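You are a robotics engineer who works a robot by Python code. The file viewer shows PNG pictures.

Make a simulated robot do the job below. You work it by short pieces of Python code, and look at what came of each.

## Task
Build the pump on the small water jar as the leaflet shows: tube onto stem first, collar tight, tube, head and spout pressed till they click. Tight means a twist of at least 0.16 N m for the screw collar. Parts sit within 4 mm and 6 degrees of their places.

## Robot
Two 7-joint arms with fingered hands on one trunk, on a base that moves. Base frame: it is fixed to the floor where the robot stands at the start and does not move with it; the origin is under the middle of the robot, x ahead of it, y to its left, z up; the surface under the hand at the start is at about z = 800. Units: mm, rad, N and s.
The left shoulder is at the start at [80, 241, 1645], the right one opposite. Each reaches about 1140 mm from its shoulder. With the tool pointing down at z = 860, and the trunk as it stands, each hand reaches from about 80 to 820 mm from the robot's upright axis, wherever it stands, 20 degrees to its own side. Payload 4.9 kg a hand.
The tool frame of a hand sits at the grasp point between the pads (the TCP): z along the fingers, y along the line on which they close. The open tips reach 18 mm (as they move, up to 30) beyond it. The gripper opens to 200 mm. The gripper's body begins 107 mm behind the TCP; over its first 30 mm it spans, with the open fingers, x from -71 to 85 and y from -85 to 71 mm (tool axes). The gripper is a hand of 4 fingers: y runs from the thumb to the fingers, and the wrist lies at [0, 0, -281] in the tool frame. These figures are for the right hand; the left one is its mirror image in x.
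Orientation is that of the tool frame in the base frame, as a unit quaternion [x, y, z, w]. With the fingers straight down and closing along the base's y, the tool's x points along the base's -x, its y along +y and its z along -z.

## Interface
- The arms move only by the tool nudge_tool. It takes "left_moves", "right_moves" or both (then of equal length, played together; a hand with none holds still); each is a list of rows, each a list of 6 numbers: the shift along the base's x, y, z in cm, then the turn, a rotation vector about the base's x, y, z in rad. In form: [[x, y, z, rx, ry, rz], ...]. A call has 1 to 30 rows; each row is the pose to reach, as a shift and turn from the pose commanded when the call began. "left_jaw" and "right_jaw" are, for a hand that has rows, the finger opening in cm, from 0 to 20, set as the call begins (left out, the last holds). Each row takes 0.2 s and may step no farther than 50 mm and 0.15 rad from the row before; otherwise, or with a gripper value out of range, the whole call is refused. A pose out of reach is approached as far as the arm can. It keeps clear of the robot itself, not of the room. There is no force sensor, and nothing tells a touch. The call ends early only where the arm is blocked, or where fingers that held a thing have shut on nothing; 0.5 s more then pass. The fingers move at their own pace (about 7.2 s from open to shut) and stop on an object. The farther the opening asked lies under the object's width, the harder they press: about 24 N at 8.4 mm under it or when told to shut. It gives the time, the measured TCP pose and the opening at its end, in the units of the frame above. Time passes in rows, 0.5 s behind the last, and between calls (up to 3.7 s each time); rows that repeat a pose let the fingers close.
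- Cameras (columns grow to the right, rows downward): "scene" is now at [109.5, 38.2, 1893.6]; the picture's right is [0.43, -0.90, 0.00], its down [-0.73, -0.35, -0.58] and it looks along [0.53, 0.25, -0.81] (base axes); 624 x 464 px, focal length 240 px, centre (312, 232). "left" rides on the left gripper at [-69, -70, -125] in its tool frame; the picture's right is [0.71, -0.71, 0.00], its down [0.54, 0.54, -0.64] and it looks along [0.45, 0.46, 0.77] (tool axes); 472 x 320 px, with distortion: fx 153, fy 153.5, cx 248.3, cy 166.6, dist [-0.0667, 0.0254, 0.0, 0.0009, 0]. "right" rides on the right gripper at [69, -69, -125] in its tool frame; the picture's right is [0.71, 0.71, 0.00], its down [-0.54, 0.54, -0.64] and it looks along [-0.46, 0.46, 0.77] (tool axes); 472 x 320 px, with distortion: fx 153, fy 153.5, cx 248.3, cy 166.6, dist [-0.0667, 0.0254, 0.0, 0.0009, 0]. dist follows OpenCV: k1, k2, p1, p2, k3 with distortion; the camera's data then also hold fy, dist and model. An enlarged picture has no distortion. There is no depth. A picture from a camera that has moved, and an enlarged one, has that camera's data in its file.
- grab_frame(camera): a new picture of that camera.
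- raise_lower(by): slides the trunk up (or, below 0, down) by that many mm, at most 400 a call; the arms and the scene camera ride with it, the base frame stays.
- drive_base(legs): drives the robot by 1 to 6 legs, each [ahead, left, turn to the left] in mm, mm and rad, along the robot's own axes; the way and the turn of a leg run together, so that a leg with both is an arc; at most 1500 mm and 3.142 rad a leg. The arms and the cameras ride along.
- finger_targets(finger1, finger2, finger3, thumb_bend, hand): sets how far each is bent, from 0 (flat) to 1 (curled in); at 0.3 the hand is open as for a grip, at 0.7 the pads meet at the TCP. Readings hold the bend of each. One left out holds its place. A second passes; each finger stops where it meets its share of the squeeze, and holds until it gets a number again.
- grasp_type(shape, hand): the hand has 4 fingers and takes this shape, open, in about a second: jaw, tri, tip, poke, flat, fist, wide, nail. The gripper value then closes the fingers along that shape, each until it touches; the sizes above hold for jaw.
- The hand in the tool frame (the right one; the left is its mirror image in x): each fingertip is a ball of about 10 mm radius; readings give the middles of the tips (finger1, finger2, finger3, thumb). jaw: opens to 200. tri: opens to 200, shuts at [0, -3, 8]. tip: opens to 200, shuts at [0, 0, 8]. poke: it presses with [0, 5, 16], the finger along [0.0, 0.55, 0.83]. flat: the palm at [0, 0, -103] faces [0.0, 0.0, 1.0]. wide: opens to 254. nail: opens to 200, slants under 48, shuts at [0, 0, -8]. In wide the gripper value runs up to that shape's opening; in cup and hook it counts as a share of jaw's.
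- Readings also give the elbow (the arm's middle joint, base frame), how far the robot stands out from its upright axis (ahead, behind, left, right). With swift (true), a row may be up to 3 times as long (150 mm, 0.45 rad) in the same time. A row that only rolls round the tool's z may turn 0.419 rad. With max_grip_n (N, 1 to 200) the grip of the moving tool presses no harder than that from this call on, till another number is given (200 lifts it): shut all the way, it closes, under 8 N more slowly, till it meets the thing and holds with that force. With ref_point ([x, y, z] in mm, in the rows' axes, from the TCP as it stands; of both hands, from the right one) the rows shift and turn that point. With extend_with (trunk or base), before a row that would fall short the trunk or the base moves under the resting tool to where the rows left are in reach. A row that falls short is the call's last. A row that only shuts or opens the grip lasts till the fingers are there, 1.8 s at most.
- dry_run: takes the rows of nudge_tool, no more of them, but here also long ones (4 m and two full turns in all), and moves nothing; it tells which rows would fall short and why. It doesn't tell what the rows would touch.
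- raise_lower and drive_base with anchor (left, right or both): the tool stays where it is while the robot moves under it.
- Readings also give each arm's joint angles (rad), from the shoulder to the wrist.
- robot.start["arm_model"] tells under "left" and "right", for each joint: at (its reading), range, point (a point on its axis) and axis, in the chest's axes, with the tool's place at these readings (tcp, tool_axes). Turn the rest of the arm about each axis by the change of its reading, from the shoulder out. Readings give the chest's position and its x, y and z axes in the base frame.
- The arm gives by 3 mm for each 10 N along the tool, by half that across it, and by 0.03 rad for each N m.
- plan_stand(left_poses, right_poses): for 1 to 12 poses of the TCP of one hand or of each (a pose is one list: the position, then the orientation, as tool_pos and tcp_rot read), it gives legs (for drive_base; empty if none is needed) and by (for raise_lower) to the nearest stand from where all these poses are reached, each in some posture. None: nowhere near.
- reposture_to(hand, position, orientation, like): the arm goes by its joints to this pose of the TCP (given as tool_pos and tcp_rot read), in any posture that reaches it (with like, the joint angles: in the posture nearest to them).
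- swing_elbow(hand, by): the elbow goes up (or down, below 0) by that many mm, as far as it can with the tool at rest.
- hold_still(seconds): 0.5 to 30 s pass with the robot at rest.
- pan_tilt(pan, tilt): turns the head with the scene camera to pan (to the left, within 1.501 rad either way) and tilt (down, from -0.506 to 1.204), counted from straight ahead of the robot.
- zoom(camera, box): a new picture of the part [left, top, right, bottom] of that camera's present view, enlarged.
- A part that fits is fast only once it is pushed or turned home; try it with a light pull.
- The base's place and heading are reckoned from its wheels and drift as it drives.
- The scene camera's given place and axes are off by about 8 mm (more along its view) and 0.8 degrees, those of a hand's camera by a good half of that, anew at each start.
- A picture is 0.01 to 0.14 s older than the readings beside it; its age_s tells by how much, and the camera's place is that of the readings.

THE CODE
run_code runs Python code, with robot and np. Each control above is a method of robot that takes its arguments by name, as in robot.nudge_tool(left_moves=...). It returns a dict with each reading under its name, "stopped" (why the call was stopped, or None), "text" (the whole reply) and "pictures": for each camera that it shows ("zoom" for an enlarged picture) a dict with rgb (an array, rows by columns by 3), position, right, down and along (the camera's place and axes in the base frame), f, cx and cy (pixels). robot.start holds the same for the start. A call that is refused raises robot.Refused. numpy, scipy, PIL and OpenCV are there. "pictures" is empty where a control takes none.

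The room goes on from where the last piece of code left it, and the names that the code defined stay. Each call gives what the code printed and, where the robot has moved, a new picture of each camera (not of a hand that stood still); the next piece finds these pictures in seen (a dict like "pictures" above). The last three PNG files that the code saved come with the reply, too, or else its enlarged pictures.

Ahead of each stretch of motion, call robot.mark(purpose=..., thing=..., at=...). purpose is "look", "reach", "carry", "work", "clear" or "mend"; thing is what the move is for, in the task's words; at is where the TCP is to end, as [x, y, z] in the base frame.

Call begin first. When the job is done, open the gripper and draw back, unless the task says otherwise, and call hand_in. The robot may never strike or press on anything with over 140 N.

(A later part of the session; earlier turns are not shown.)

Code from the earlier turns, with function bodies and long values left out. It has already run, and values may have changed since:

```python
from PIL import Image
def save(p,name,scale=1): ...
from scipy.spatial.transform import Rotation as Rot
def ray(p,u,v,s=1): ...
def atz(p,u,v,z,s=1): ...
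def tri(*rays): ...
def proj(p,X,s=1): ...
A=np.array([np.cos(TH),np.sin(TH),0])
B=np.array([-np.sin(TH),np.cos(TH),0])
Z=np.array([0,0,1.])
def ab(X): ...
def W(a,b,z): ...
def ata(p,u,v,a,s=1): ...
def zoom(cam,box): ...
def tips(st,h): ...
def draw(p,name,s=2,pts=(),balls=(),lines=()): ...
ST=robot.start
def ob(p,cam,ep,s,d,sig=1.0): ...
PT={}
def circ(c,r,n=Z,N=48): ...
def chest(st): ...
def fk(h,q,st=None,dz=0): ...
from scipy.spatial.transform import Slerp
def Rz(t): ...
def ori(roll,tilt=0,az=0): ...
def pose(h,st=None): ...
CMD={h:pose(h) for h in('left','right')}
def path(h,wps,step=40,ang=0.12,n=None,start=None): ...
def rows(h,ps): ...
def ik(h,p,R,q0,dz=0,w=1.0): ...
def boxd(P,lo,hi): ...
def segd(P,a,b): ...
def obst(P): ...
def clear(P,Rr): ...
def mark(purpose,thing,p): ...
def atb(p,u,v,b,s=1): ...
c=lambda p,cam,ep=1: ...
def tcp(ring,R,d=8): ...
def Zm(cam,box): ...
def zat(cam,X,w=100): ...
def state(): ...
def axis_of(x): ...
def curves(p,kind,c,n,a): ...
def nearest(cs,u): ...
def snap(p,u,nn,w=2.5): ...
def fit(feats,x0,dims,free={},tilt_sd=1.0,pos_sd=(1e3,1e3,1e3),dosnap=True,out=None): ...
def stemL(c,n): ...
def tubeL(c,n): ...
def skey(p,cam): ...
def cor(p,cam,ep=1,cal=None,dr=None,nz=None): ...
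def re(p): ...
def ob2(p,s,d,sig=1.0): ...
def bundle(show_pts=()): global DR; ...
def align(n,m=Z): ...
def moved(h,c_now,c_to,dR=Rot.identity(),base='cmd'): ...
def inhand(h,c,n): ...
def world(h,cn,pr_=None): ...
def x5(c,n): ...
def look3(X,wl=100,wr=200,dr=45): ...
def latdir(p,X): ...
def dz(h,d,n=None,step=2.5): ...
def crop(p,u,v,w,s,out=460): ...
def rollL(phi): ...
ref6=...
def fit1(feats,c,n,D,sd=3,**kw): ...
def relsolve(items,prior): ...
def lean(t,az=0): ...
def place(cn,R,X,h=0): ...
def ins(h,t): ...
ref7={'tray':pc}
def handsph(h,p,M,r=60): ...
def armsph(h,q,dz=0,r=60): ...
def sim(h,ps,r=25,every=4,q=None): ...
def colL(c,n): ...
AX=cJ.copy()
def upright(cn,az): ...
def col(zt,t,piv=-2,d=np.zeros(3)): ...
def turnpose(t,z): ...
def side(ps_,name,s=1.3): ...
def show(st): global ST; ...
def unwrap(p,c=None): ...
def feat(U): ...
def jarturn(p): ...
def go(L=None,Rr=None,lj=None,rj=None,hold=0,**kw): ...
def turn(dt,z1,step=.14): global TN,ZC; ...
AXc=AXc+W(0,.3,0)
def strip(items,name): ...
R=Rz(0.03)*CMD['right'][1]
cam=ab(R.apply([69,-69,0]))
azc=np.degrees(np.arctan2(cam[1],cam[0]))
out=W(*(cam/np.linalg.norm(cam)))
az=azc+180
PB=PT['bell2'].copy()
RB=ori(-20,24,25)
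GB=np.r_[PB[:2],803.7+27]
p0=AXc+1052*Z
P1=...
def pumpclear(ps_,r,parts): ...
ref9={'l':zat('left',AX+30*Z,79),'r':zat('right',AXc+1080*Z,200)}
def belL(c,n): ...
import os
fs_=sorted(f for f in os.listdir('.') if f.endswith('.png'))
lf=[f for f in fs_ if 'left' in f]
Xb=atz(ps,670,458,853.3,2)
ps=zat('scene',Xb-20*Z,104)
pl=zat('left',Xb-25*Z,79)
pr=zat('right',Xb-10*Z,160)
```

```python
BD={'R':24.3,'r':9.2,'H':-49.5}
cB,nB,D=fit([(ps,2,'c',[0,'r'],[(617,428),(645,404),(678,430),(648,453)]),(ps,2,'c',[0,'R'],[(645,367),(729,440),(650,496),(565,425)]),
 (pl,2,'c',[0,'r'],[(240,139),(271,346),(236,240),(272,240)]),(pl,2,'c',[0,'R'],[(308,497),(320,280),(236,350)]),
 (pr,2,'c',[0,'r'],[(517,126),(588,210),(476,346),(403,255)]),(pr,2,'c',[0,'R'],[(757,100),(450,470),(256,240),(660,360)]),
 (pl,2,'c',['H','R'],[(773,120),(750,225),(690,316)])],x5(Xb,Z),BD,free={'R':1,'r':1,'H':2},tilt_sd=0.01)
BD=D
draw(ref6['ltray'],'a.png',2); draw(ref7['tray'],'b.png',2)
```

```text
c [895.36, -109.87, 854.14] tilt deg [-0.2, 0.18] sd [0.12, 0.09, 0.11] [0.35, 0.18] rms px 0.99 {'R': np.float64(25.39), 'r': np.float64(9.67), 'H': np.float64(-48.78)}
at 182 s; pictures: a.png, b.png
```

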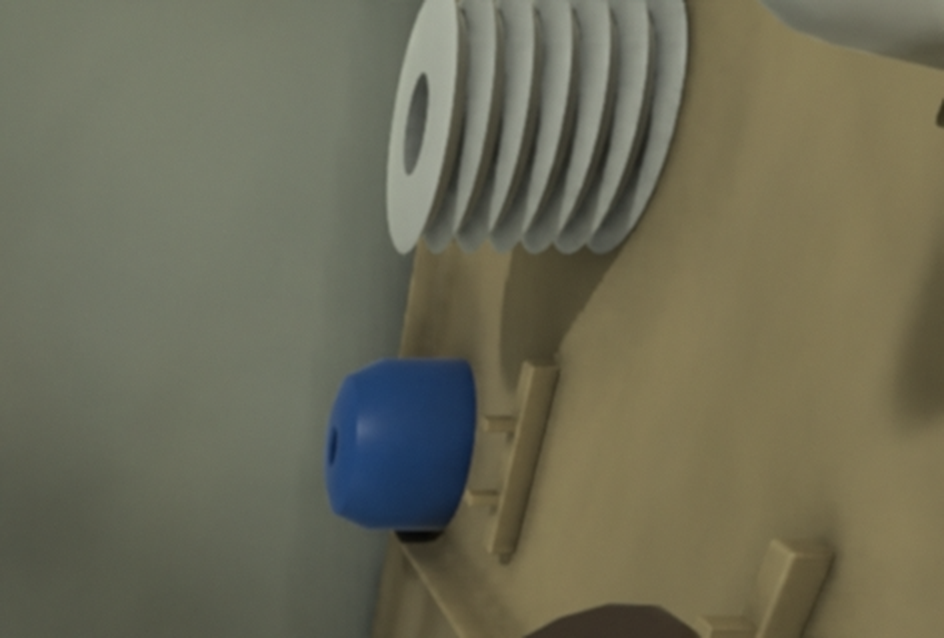

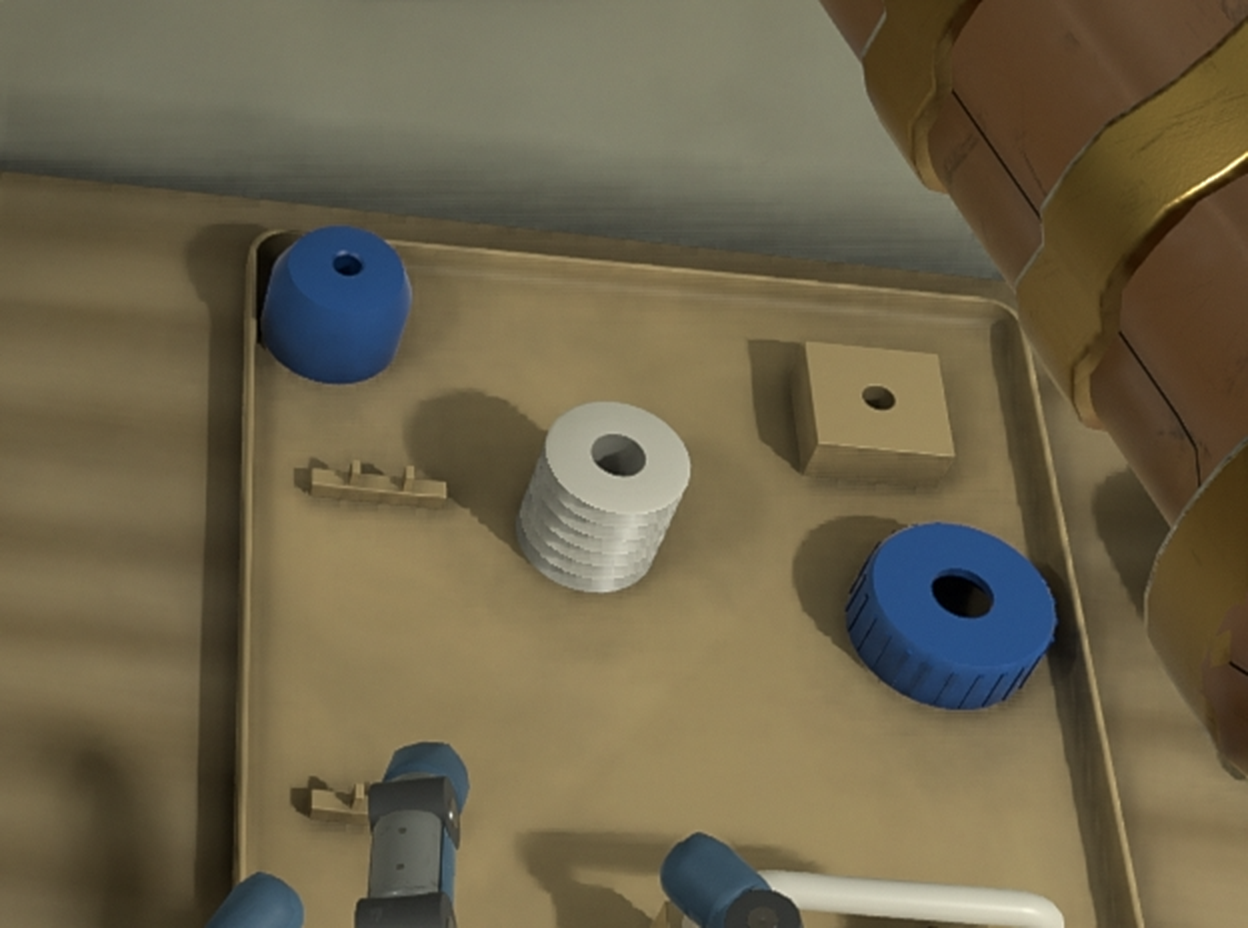

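```python
print(ST['right_fingertips'],ST['right_opening'])
SP=np.array([W(803.6,-213.8,z) for z in range(825,876,10)]+[W(803.5,b,878) for b in range(-205,-120,10)]+[W(803,-114,z) for z in range(835,876,10)])
def cylclear(ps_,r,c,R_,z0,z1,h='right'):
    m=[]
    for p,Rr_ in ps_:
        P,rr=handsph(h,p,Rr_.as_matrix(),r)
        rad=np.linalg.norm((P-c)[:,:2],axis=1)
        m.append(int((np.hypot(np.maximum(rad-R_,0),np.maximum(np.maximum(z0-P[:,2],P[:,2]-z1),0))-rr).min()))
    return m
def spclear(ps_,r):
    m=[]
    for p,Rr_ in ps_:
        P,rr=handsph('right',p,Rr_.as_matrix(),r);m.append(int((np.linalg.norm(P[:,None]-SP[None],axis=2)-rr[:,None]-8).min()))
    return m
ring=np.r_[cB[:2],836]
for az in (25,40,55,70,85):
    R=ori(az-45,24,az);g=tcp(ring,R)
    P1=path('right',[(CMD['right'][0]+22*Z-20*A,Slerp([0,1],Rot.concatenate([CMD['right'][1],R]))(0.3)),(g+75*Z,R),(g+45*Z,R),(g,R)],step=18)
    print('az',az,'spout',spclear(P1,48),'bel',cylclear(P1,48,cB,25.4,804,854.2));sim('right',P1,r=48,every=100)
```

```text
[[44.5, 0.8, 8.4], [0.2, 43.6, 8.3], [-44.8, -0.5, 7.9], [0.2, -45.0, 8.0]] 70.6
az 25 spout [84, 80, 65, 50, 36, 32, 22, 9, 5, 2] bel [28, 30, 30, 32, 36, 36, 20, 10, 10, 10]
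9 [1.35, 1.28, -1.92, 2.05, 0.89, -1.07, -0.15] shelf 279
min {'shelf': 195, 'wall': 106, 'table': 10, 'leaf': 233, 'jar': 377, 'other': 41, 'ik': 0}
az 40 spout [85, 77, 60, 44, 29, 25, 14, 0, -6, -6] bel [27, 29, 30, 31, 35, 36, 20, 10, 10, 10]
9 [1.36, 1.31, -1.92, 2.0, 1.07, -0.97, -0.51] shelf 274
min {'shelf': 194, 'wall': 105, 'table': 10, 'leaf': 227, 'jar': 377, 'other': 55, 'ik': 0}
az 55 spout [85, 75, 58, 41, 27, 23, 13, 0, -2, 2] bel [26, 28, 30, 31, 35, 36, 19, 10, 10, 10]
9 [1.35, 1.32, -1.9, 1.93, 1.26, -0.94, -0.9] shelf 268
min {'shelf': 193, 'wall': 104, 'table': 10, 'leaf': 225, 'jar': 377, 'other': 71, 'ik': 0}
az 70 spout [85, 77, 65, 50, 37, 29, 27, 18, 8, 5, 12] bel [24, 27, 29, 30, 32, 36, 36, 20, 10, 10, 10]
10 [1.33, 1.31, -1.87, 1.85, 1.43, -0.99, -1.29] shelf 263
min {'shelf': 190, 'wall': 102, 'table': 10, 'leaf': 225, 'jar': 377, 'other': 86, 'ik': 0}
az 85 spout [83, 80, 73, 63, 55, 45, 37, 34, 35, 27, 19, 17, 23] bel [23, 25, 27, 29, 30, 31, 33, 36, 36, 21, 10, 10, 10]
12 [1.29, 1.3, -1.83, 1.76, 1.57, -1.08, -1.64] shelf 257
min {'shelf': 186, 'wall': 100, 'table': 10, 'leaf': 229, 'jar': 377, 'other': 90, 'ik': 0}
at 182 s; pictures: none, as the robot has not moved
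```

```python
az=88;RB=ori(az-45,24,az);gB=tcp(ring,RB)
mark('reach','bellows',gB)
P1=path('right',[(CMD['right'][0]+26*Z-15*A,Slerp([0,1],Rot.concatenate([CMD['right'][1],RB]))(0.35)),(gB+76*Z+12*A,Slerp([0,1],Rot.concatenate([CMD['right'][1],RB]))(0.95)),(gB+55*Z,RB)],step=16,ang=0.1)
print(spclear(P1,46),cylclear(P1,46,cB,25.4,804,854.2))
go(Rr=P1)
ps=zat('scene',cB,104); pl=zat('left',cB+5*Z,110); pr=zat('right',cB,200)
for p,n in((ps,'a'),(pl,'b'),(pr,'c')): draw(p,n+'.png',2,lines=belL(cB,Z),balls=[(t,10) for t in tips(ST,'right')])
```

```text
[83, 88, 86, 82, 77, 72, 67, 61, 55, 49, 42, 30] [26, 28, 31, 32, 32, 33, 33, 34, 34, 34, 32, 20]
t 184.7 stopped None | right [ 896.5 -114.2  900.4] open 70.9 q [1.3, 1.38, -1.78, 1.81, 1.65, -1.13, -1.66] elb [ 562.2 -473.4 1231.5] | left [734.  -22.1 946.1]
   right err [ 1.2 -1.1  2.1] [ 2.4 -0.8  1.4]
at 185 s; pictures: scene, right, a.png, b.png, c.png
```

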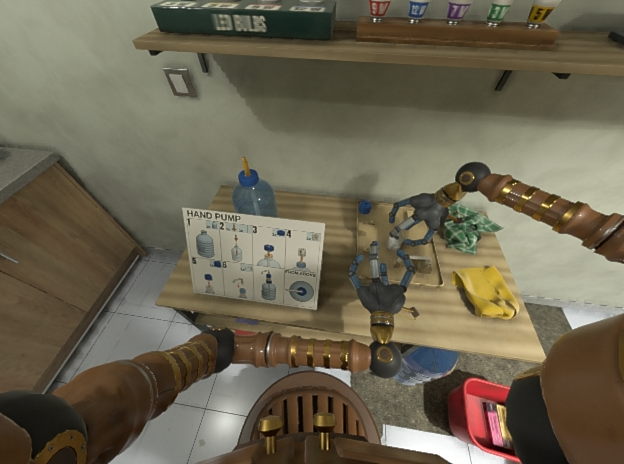

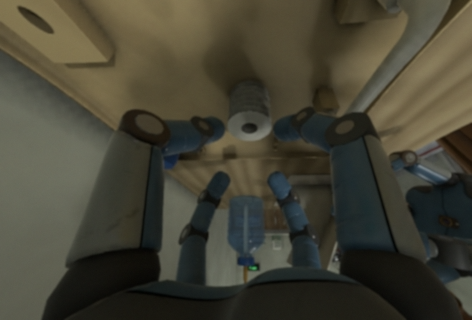

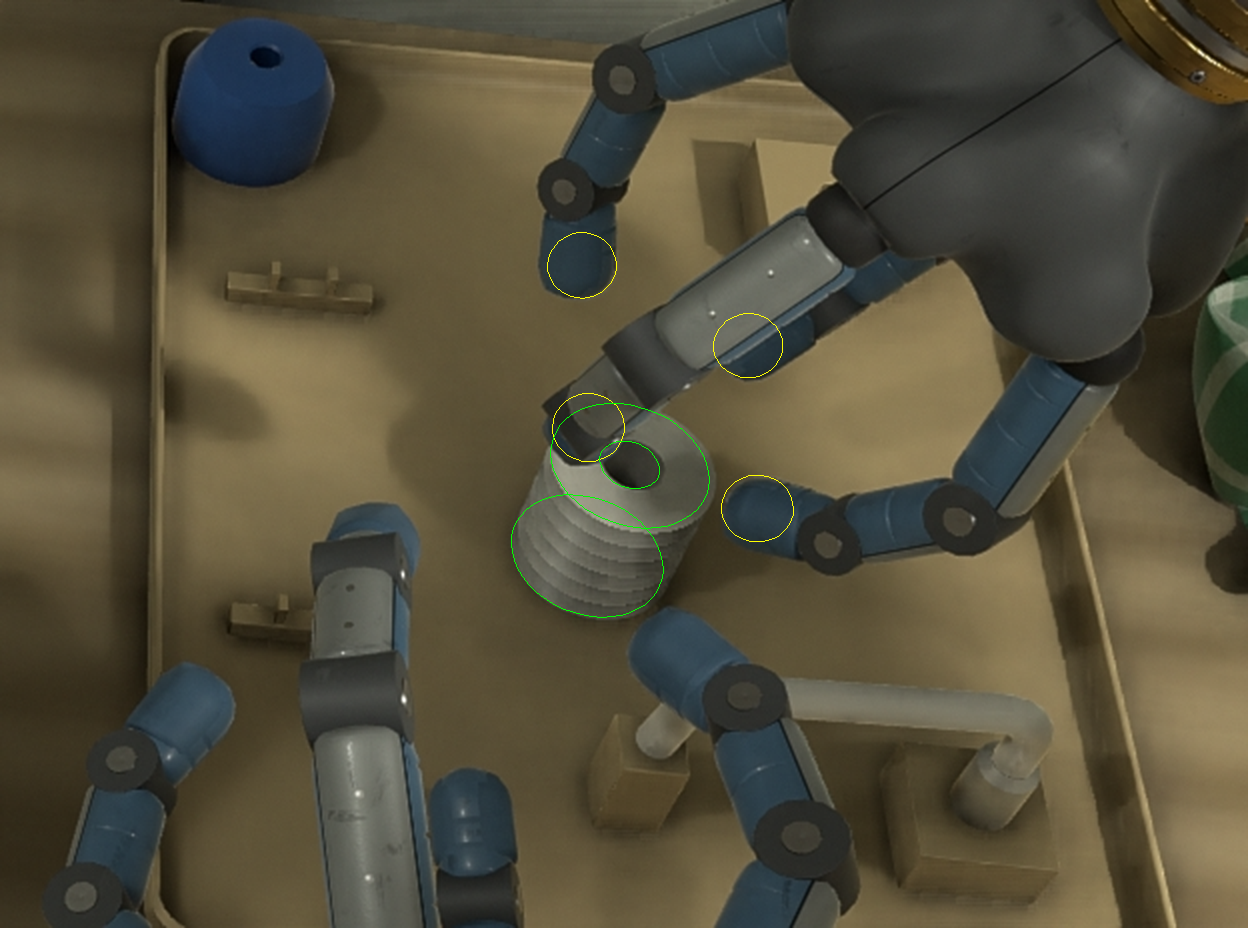

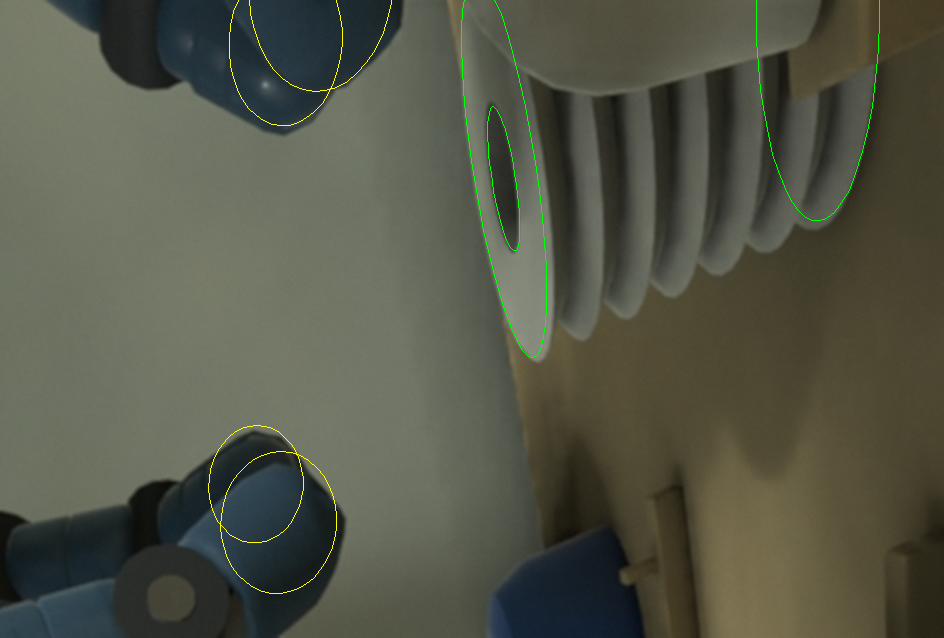

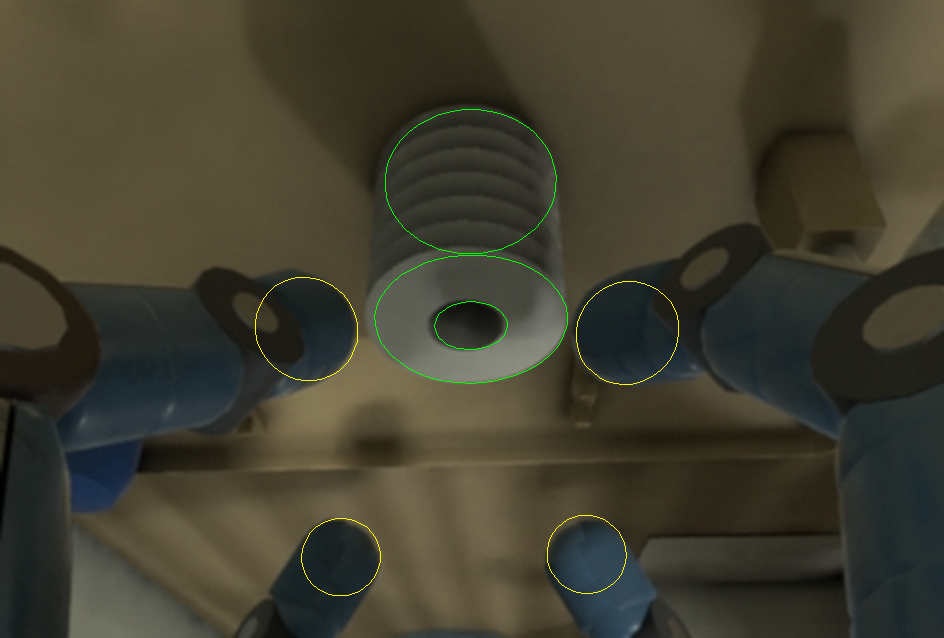

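```python
def belL(c,n): return [circ(c,9.6,n),circ(c,25.3,n),circ(c-49.5*n,25.3,n)]
go(Rr=[(gB+d*Z,RB) for d in (42,28,16,7,2,0)])
go(Rr=[(gB,RB)],rj=30,hold=5,max_grip_n=8)
print(ST['right_fingertips'])
ps=zat('scene',cB,104); pl=zat('left',cB-20*Z,110); pr=zat('right',cB-20*Z,160)
for p,n in((pl,'b'),(pr,'c')): draw(p,n+'.png',2,lines=belL(cB,Z),balls=[(t,10) for t in tips(ST,'right')])
```

```text
t 186.3 stopped None | right [ 895.5 -114.2  844.9] open 70.9 q [1.28, 1.32, -1.84, 1.75, 1.6, -1.09, -1.7] elb [ 565.  -464.1 1202. ] | left [734.  -22.  946.1]
   right err [ 0.2 -1.1  1.6] [-0.2  1.1 -1. ]
t 188.3 stopped None | right [ 895.6 -114.2  845.1] open 50.0 q [1.28, 1.32, -1.84, 1.75, 1.6, -1.09, -1.7] elb [ 565.  -464.1 1202. ] | left [734.  -21.9 946.2]
   right err [ 0.3 -1.1  1.8] [-0.2  1.1 -1. ]
[[33.9, -0.2, 8.1], [0.0, 32.8, 7.4], [-32.7, -0.7, 6.7], [0.0, -33.1, 6.2]]
at 188 s; pictures: scene, right, b.png, c.png
```

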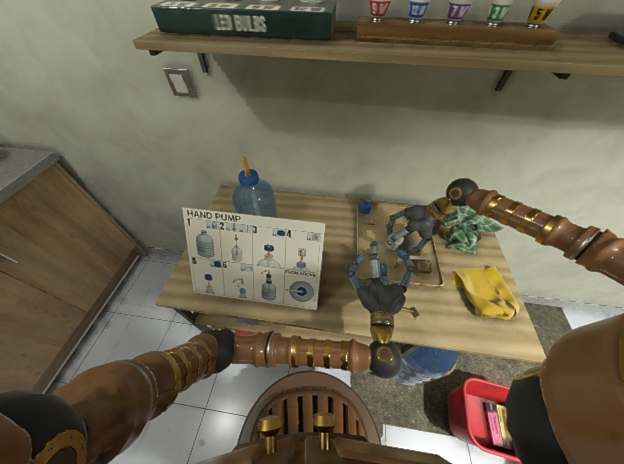

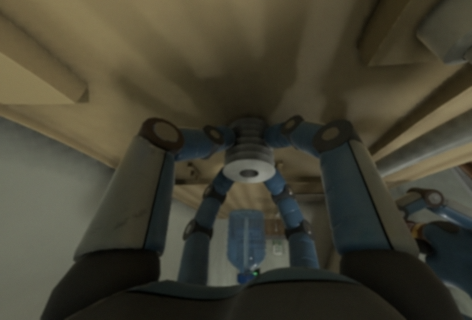

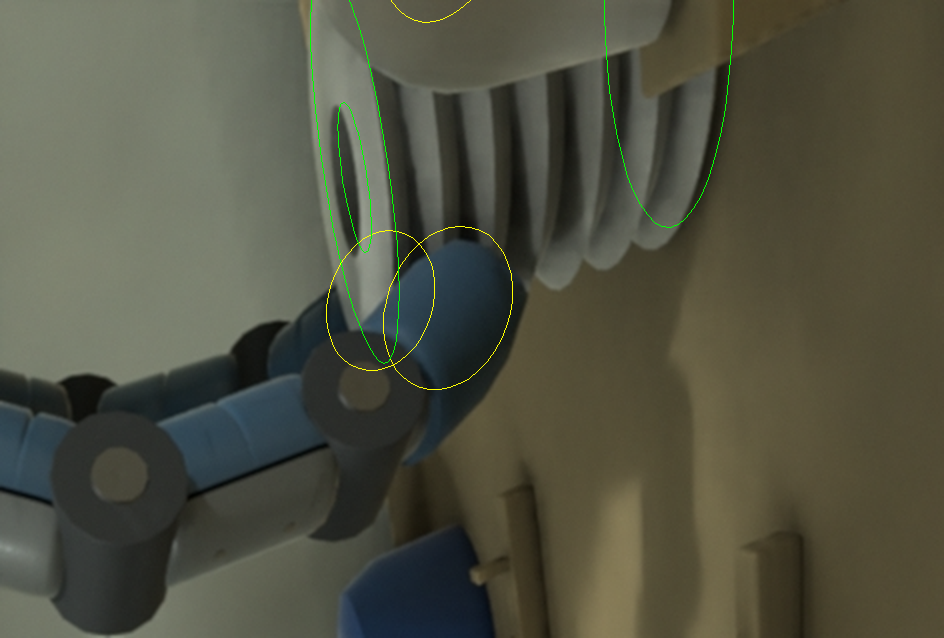

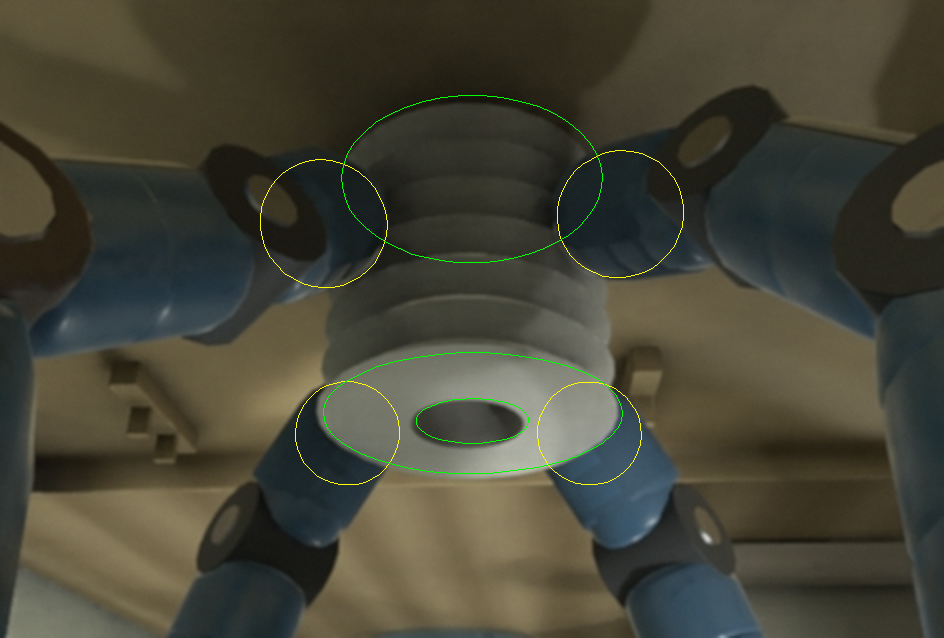

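```python
mark('carry','bellows',AXc+1098*Z)
p1=W(897,-80,960)
P1=[(gB+6*Z,RB),(gB+20*Z,RB)]+path('right',[(gB+55*Z+3*B,RB),(p1,Rz(-0.12)*RB)],step=30,start=(gB+20*Z,RB))
go(Rr=P1);print(ST['right_fingertips'])
cnB=(RB.inv().apply(cB+1.5*Z-1.5*B-W(895.6,-114.2,845.1)),RB.inv().apply(lean(3.5,88).apply(Z)))
c,n=world('right',cnB)
ps=zat('scene',c,104); pl=zat('left',c-25*Z,79); pr=zat('right',c-20*Z,120)
for p,nm in((ps,'a'),(pl,'b'),(pr,'c')): draw(p,nm+'.png',2,lines=belL(c,n))
```

```text
t 190.0 stopped None | right [898.8 -77.9 961.2] open 50.0 q [1.27, 1.45, -1.71, 1.91, 1.65, -1.13, -1.41] elb [ 577.7 -471.8 1264.7] | left [734.  -21.7 946.1]
   right err [1.8 2.1 1.2] [-3.8  0.1 -2. ]
[[33.9, -0.2, 8.1], [0.0, 32.8, 7.4], [-32.7, -0.7, 6.7], [0.0, -33.1, 6.2]]
at 190 s; pictures: scene, right, a.png, b.png, c.png
```

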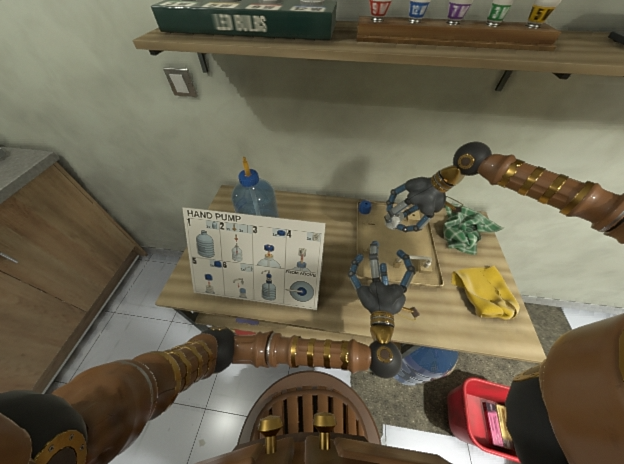

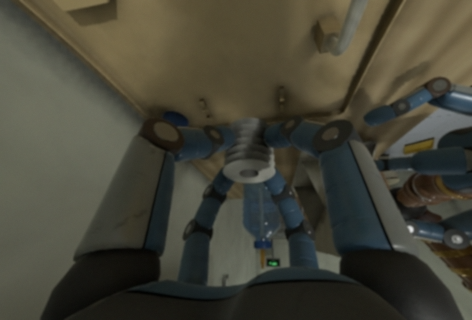

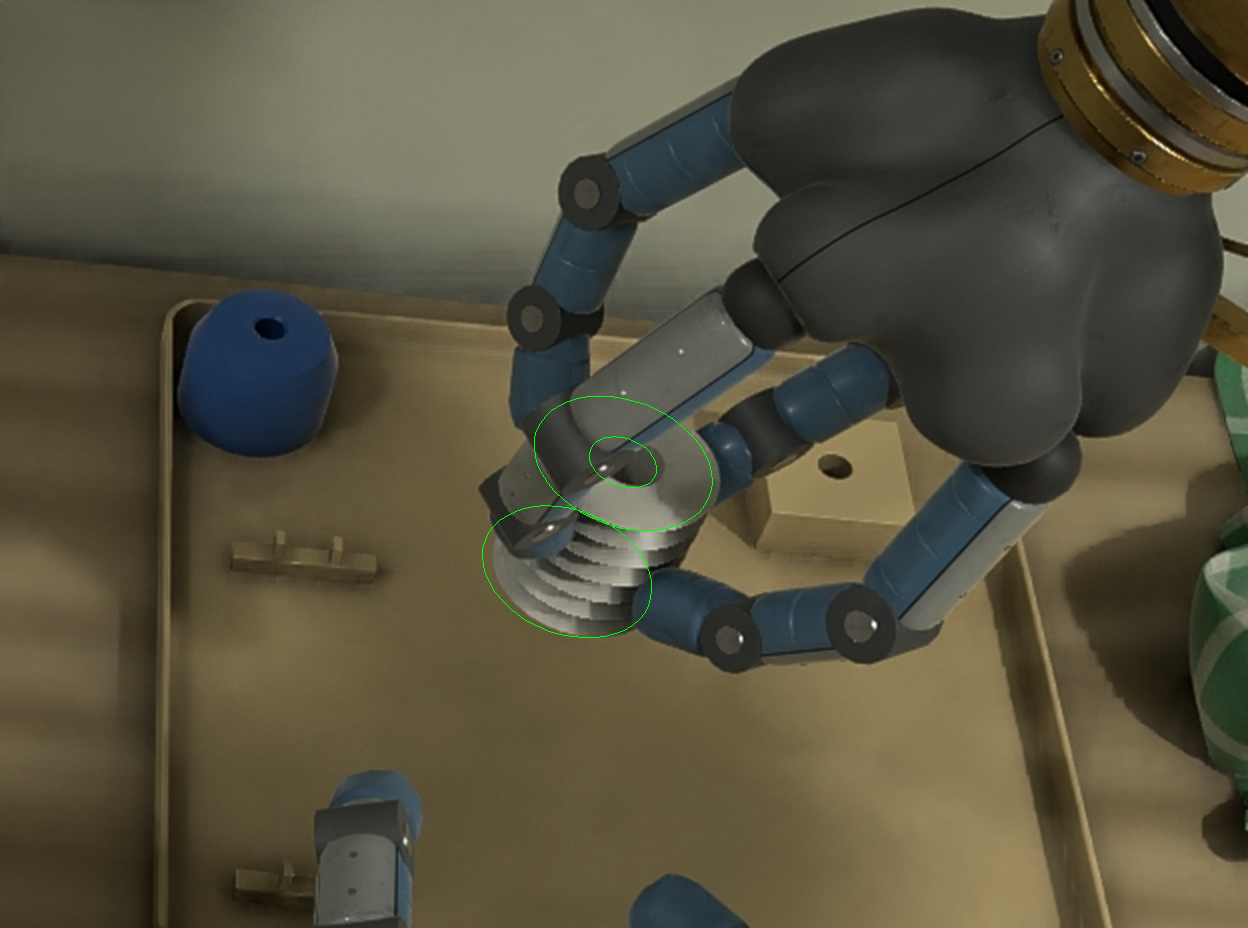

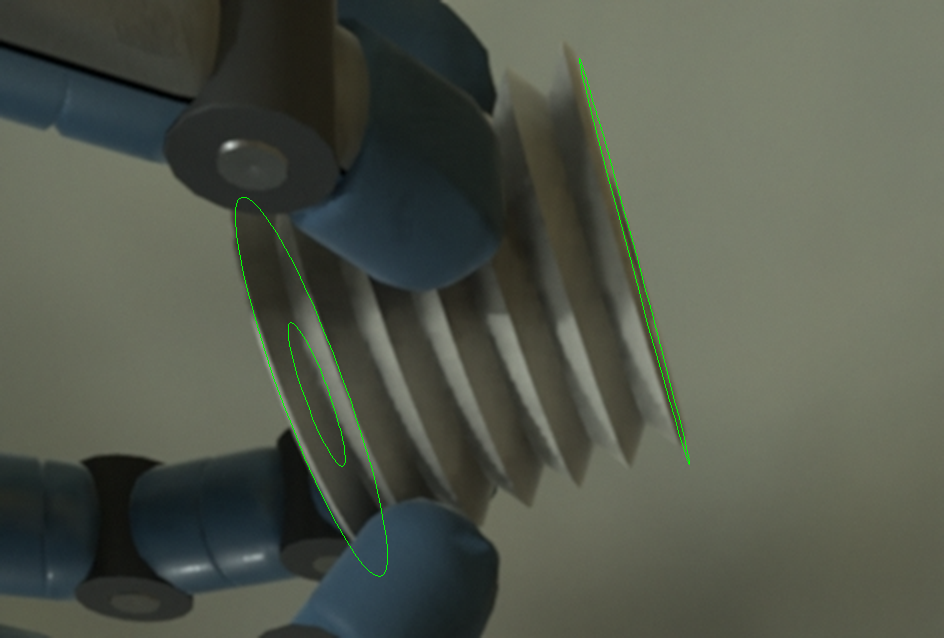

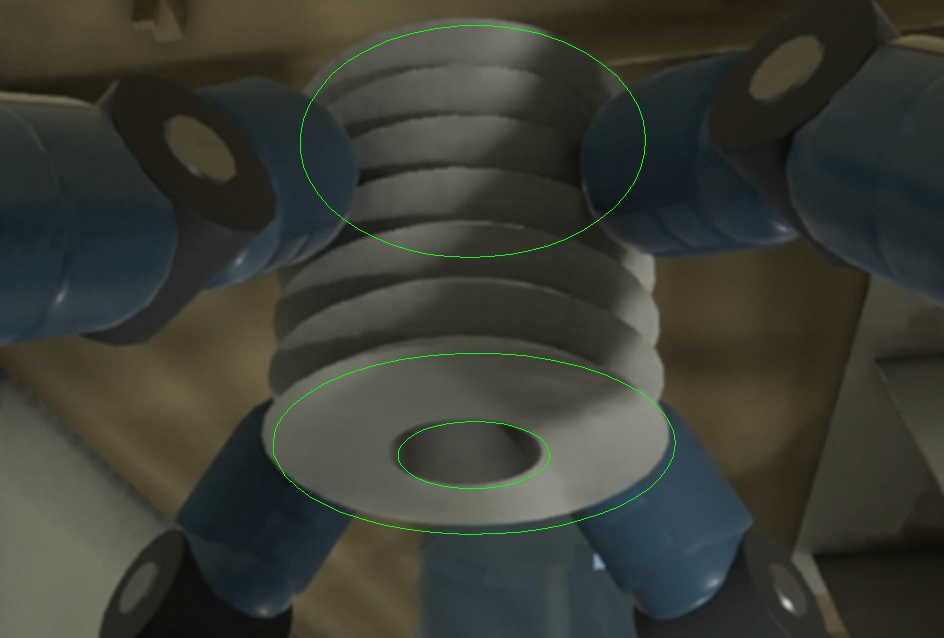

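```python
FB=[(pr,2,'c',[0,'r'],[(391,450),(466,418),(542,452),(466,484)]),(pr,2,'c',[0,'R'],[(263,435),(466,526),(669,438),(466,336),(350,507),(590,504)]),
 (pr,2,'c',['H','R'],[(472,18),(370,39),(570,37)]),
 (pl,2,'c',['H','R'],[(567,42),(679,446),(625,250)]),(pl,2,'c',[-41.25,'R'],[(508,68),(630,468)]),(pl,2,'c',[-33,'R'],[(580,488)]),(pl,2,'c',[-24.75,'R'],[(530,507)]),(pl,2,'c',[0,'R'],[(254,330),(290,425),(330,500)]),
 (ps,2,'c',[0,'R'],[(720,478),(660,531)]),(ps,2,'c',[0,'r'],[(664,468),(640,487)]),(ps,2,'c',['H','R'],[(494,570),(590,634)])]
c,n,D=fit(FB,x5(c,n),{'R':25.3,'r':9.6,'H':-49.5},free={'R':.5,'r':.5,'H':.5},tilt_sd=0.1)
BD=D;cnB=inhand('right',c,n);print(cnB)
ps=zat('scene',AXc+1090*Z,104); pl=zat('left',AXc+1090*Z,79)
def stemL(c,n=Z): return [circ(c+1124.8*n,4.5,n),circ(c+1108.6*n,7.85,n),circ(c+1056*n,7.85,n),circ(c+1056*n,31,n)]
draw(ps,'a.png',2,lines=stemL(AXc));draw(pl,'b.png',2.5,lines=stemL(AXc));draw(ref9['r'],'c.png',2,lines=stemL(AXc))
```

```text
c [899.7, -77.05, 971.79] tilt deg [-0.08, -2.55] sd [0.09, 0.17, 0.12] [0.31, 0.28] rms px 1.36 {'R': np.float64(25.29), 'r': np.float64(9.47), 'H': np.float64(-48.74)}
(array([-4.2,  3.2, -9.3]), array([-0.3,  0.3, -0.9]))
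at 190 s; pictures: a.png, b.png, c.png
```

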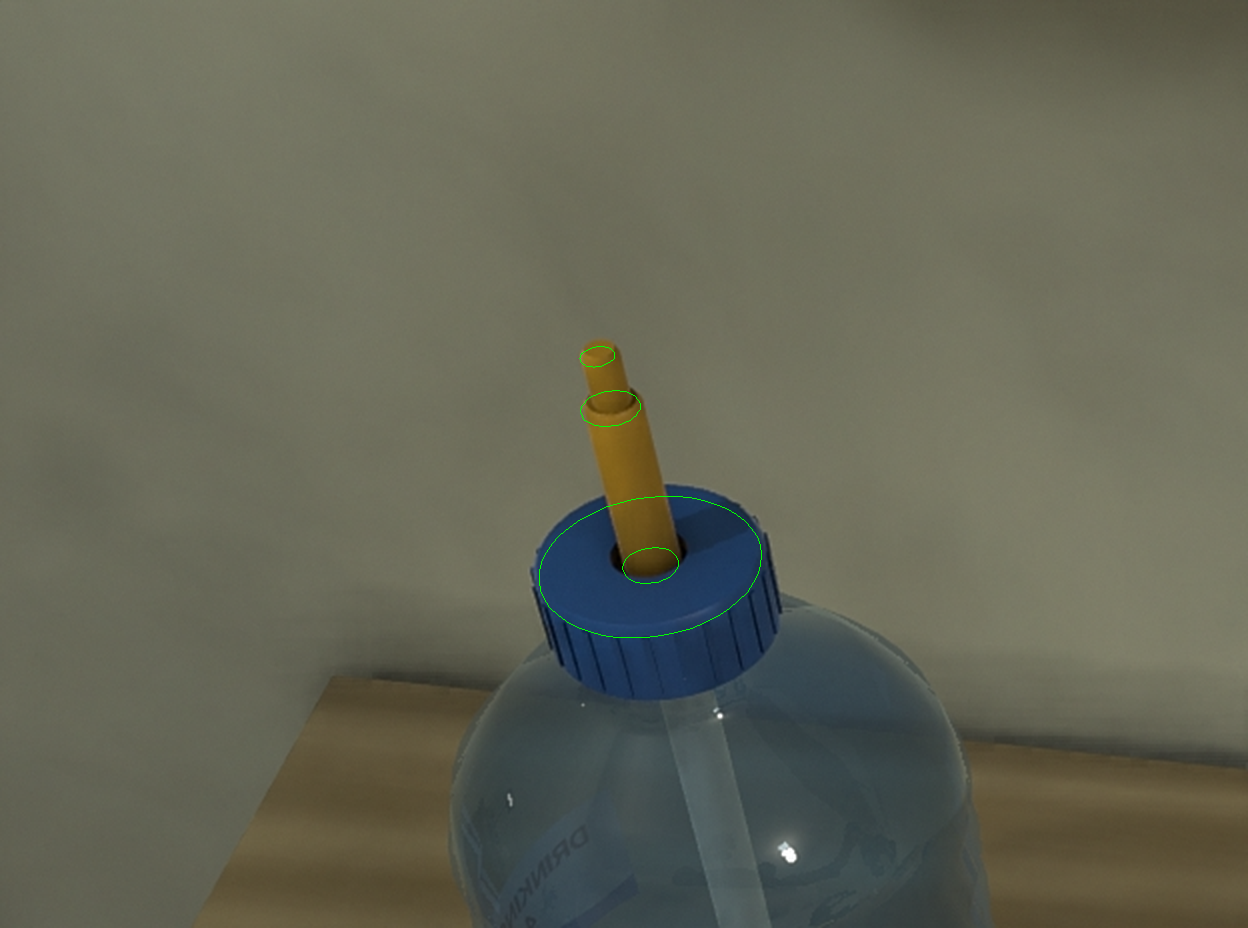

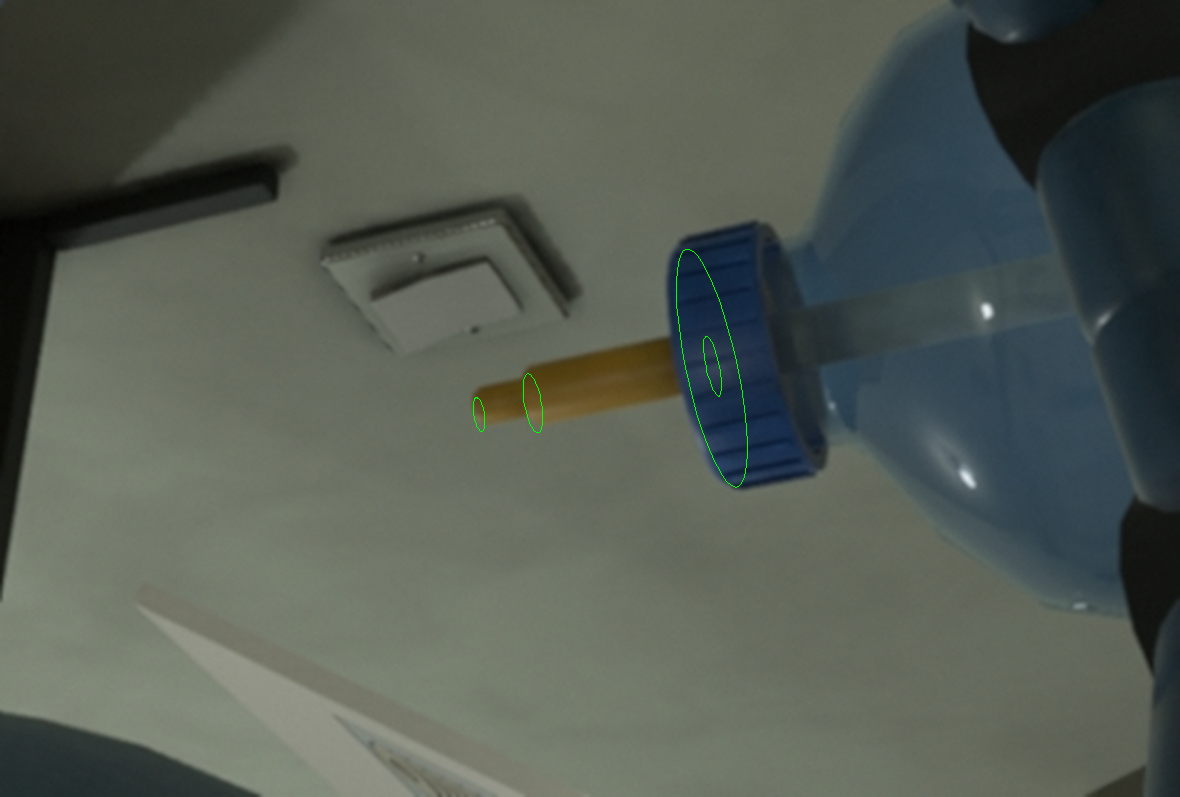

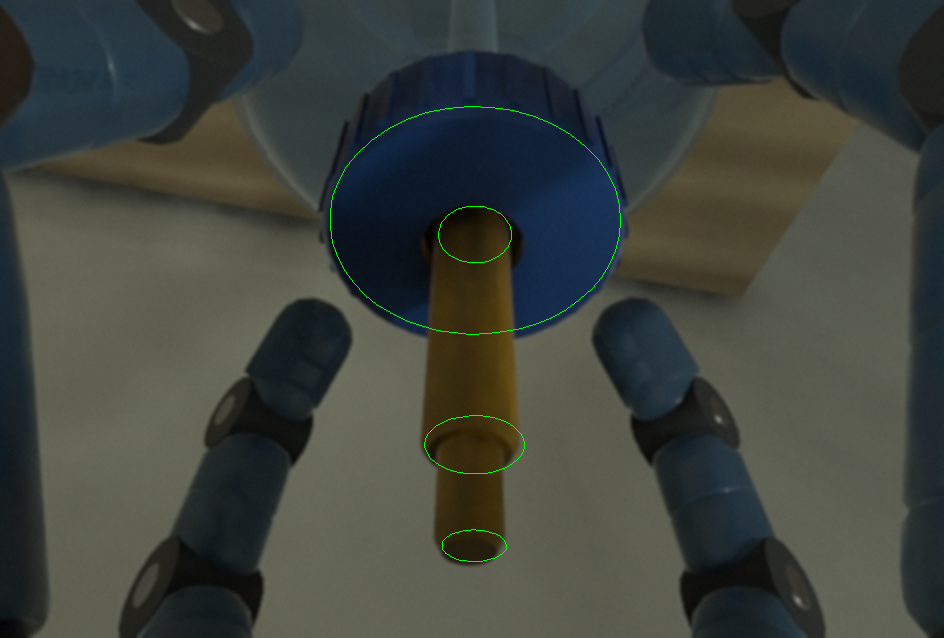

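```python
r9=ref9['r']
cS,nS,D=fit([(ps,2,'s',['rs',-65,-16],[(592,450),(614,535),(652,435),(672,520)]),(ps,2,'s',['rt',-16,0],[(586,375),(626,370)]),(ps,2,'p',[0],[(601,351)]),
 (pl,2.5,'s',['rs',-65,-16],[(550,364),(660,340),(560,422),(665,398)]),(pl,2.5,'s',['rt',-16,0],[(500,383),(505,422)]),(pl,2.5,'p',[0],[(478,408)]),
 (r9,2,'s',['rs',-65,-16],[(431,280),(423,420),(512,280),(517,420)]),(r9,2,'s',['rt',-16,0],[(436,500),(504,500)]),(r9,2,'p',[0],[(470,550)])],
 x5(AXc+1125*Z,Z),{'rs':7.85,'rt':5.05},free={'rs':.3,'rt':.3},tilt_sd=.05)
cC,nC,D=fit([(ps,2,'c',[0,'R'],[(680,485),(580,510),(740,505),(640,628)]),(ps,2,'c',[0,'r'],[(612,560),(687,550)]),(pl,2.5,'c',[0,'R'],[(667,290),(680,380),(705,450)]),(r9,2,'c',[0,'r'],[(421,245),(523,245),(472,207)])],x5(AXc+1058*Z,Z),{'R':31,'r':10.3},free={'R':1,'r':.5},tilt_sd=.005)
RBj=upright(cnB,0)
pre=place(cnB,RBj,cS+22*Z,-49)
P1=path('right',[(W(905,20,1075),Rz(np.radians(62))*RBj),(W(918,220,1175),Rz(np.radians(25))*RBj),(pre[0]+8*Z-50*B,Rz(np.radians(4))*RBj),(pre[0]+2*Z-12*B,RBj)],step=42)+[(pre[0]+.5*Z-3*B,RBj),pre]
print(ab(pre[0]));sim('right',P1,r=34)
```

```text
c [927.47, 433.3, 1124.6] tilt deg [-0.13, -0.04] sd [0.31, 0.15, 0.28] [0.65, 0.39] rms px 0.42 {'rs': np.float64(7.95), 'rt': np.float64(5.06)}
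c [927.29, 433.39, 1058.8] tilt deg [-0.06, -0.09] sd [0.54, 0.26, 0.38] [0.29, 0.3] rms px 0.78 {'R': np.float64(30.7), 'r': np.float64(10.81)}
lean 21.25470084978492 turn -80.12595571428558
[ 926.   433.9 1185.1]
3 [1.06, 1.65, -1.58, 2.01, 1.59, -1.16, -0.68] shelf 30
7 [0.7, 1.83, -1.54, 1.92, 1.53, -1.28, 0.1] shelf 21
11 [0.24, 1.88, -1.63, 1.56, 1.52, -1.44, 0.56] shelf 12
15 [-0.03, 1.85, -1.7, 1.25, 1.51, -1.51, 0.67] shelf 16
min {'shelf': 11, 'wall': 164, 'table': 166, 'leaf': 126, 'jar': 126, 'other': 92, 'ik': 0}
at 190 s; pictures: none, as the robot has not moved
```

```python
am=robot.start['arm_model']['right']
try: print([j['range'] for j in am['joints']])
except Exception as e: print(am)
AXc=np.r_[cS[:2],0]
pre=place(cnB,RBj,cS+16*Z,-49)
P1=path('right',[(W(880,20,1070),Rz(np.radians(52))*RBj),(W(885,200,1160),Rz(np.radians(18))*RBj),(pre[0]+6*Z-60*B-8*A,Rz(np.radians(2))*RBj),(pre[0]+2*Z-14*B-1*A,RBj)],step=42)+[(pre[0]+.5*Z-3*B,RBj),pre]
print(ab(pre[0]));q=sim('right',P1,r=34,every=2)
P,rr=armsph('right',q,r=34)
for p_,r_ in zip(P,rr):
    if p_[2]>1330: print(ab(p_),r_)
print(robot.dry_run(right_moves=rows('right',P1))['text'][:600])
```

```text
{'at': [0.05027, 0.34662, -0.4126, 1.7003, 0.15097, -2.01202, -1.16518], 'range': [[-1.8675, 1.8675], [-1.15192, 2.16421], [-2.56563, 2.56563], [0.03491, 2.56563], [-2.86234, 2.86234], [-2.00713, 2.00713], [-3.00197, 3.00197]], 'point': [[72.6, -244.4, 110.3], [73.1, -244.2, 0.0], [119.1, -246.2, -126.0], [263.0, -236.2, -406.9], [391.1, -188.0, -386.4], [623.4, -88.2, -264.6], [623.9, -88.0, -334.6]], 'axis': [[0.0042, 0.002, -1.0], [-0.0503, -0.9987, -0.0022], [0.3432, -0.0152, -0.9391], [0.3301, -0.9341, 0.1358], [0.8277, 0.3556, 0.4342], [0.3946, -0.9189, 0.0004], [0.0074, 0.0028, -1.0]], 'slides': [False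, False, False, False, False, False, False], 'tcp': [625.5, -87.4, -545.3], 'tool_axes': [[-1.0, 0.0, -0.0074], [-0.0001, 1.0, 0.0028], [0.0074, 0.0028, -1.0]]}
[ 926.   433.9 1179.1]
1 [1.22, 1.53, -1.66, 2.04, 1.57, -1.12, -0.97] shelf 96
3 [1.12, 1.62, -1.6, 2.12, 1.5, -1.16, -0.53] shelf 68
5 [0.97, 1.7, -1.55, 2.12, 1.46, -1.23, -0.11] shelf 59
7 [0.77, 1.78, -1.52, 2.06, 1.45, -1.33, 0.25] shelf 63
9 [0.55, 1.83, -1.54, 1.92, 1.46, -1.42, 0.52] shelf 57
11 [0.34, 1.85, -1.57, 1.71, 1.48, -1.48, 0.63] shelf 38
13 [0.12, 1.84, -1.62, 1.44, 1.47, -1.53, 0.69] shelf 22
15 [-0.01, 1.81, -1.65, 1.27, 1.46, -1.54, 0.67] shelf 19
16 [-0.02, 1.81, -1.65, 1.26, 1.46, -1.54, 0.67] shelf 19
min {'shelf': 19, 'wall': 170, 'table': 159, 'leaf': 95, 'jar': 120, 'other': 82, 'ik': 0}
[ 853.5  433.9 1365.5] 40.0
[ 839.   433.9 1402.7] 38.0
[ 824.1  433.9 1441. ] 43.0
[ 388.9  -87.6 1339.8] 68.0
[ 447.1  -68.6 1354.4] 68.0
[ 505.2  -49.7 1369.1] 68.0
[ 563.3  -30.7 1383.7] 68.0
[ 621.5  -11.7 1398.3] 68.0
[ 679.6    7.3 1412.9] 68.0
[ 741.9   27.6 1428.6] 60.0
[ 789.5   99.  1439.4] 48.0
[ 793.8  140.9 1439.6] 44.0
[ 798.2  182.7 1439.7] 39.0
[ 802.5  224.6 1439.9] 39.0
[ 806.9  266.5 1440. ] 39.0
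[ 811.2  308.3 1440.2] 39.0
[ 815.5  350.2 1440.3] 39.0
[ 819.9  392.1 1440.5] 39.0
every row is in reach
right fingertips at the last pose, as now bent (base frame): [[797.0, 629.0, 1164.0], [840.0, 638.0, 1182.0], [850.0, 592.0, 1182.0], [808.0, 583.0, 1166.0]]
at 190 s; pictures: scene
```

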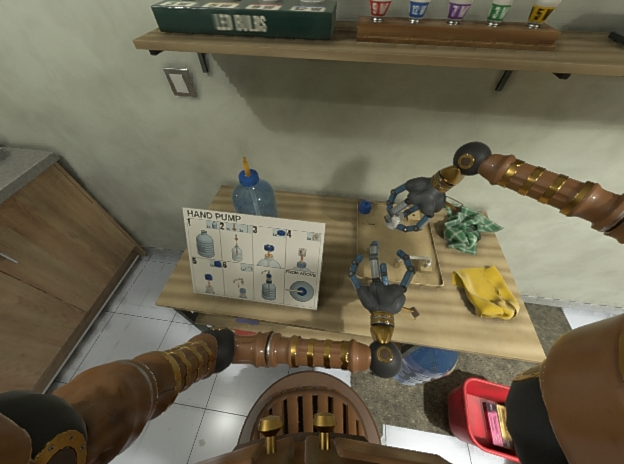

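```python
go(Rr=P1)
c,n=world('right',cnB)
ps=zat('scene',cS+15*Z,104); pl=zat('left',cS+10*Z,79); pr=zat('right',cS+20*Z,160)
for p,nm,s in((ps,'a',2),(pl,'b',2.5),(pr,'c',2)): draw(p,nm+'.png',s,lines=belL(c,n)+stemL(AXc)[:2])
print(ab(c-49*n),ab(n)*57.3)
```

```text
t 194.6 stopped None | right [ 927.6  433.5 1180.7] open 49.8 q [-0.0, 1.83, -1.66, 1.29, 1.48, -1.53, 0.68] elb [ 743.8   25.1 1439.9] | left [733.1 -20.9 947.7]
   right err [ 1.6 -0.5  1.6] [-1.6  5.7  1.5]
[ 928.9  432.8 1142.2] [ 0.3  0.1 57.3]
at 195 s; pictures: scene, right, a.png, b.png, c.png
```

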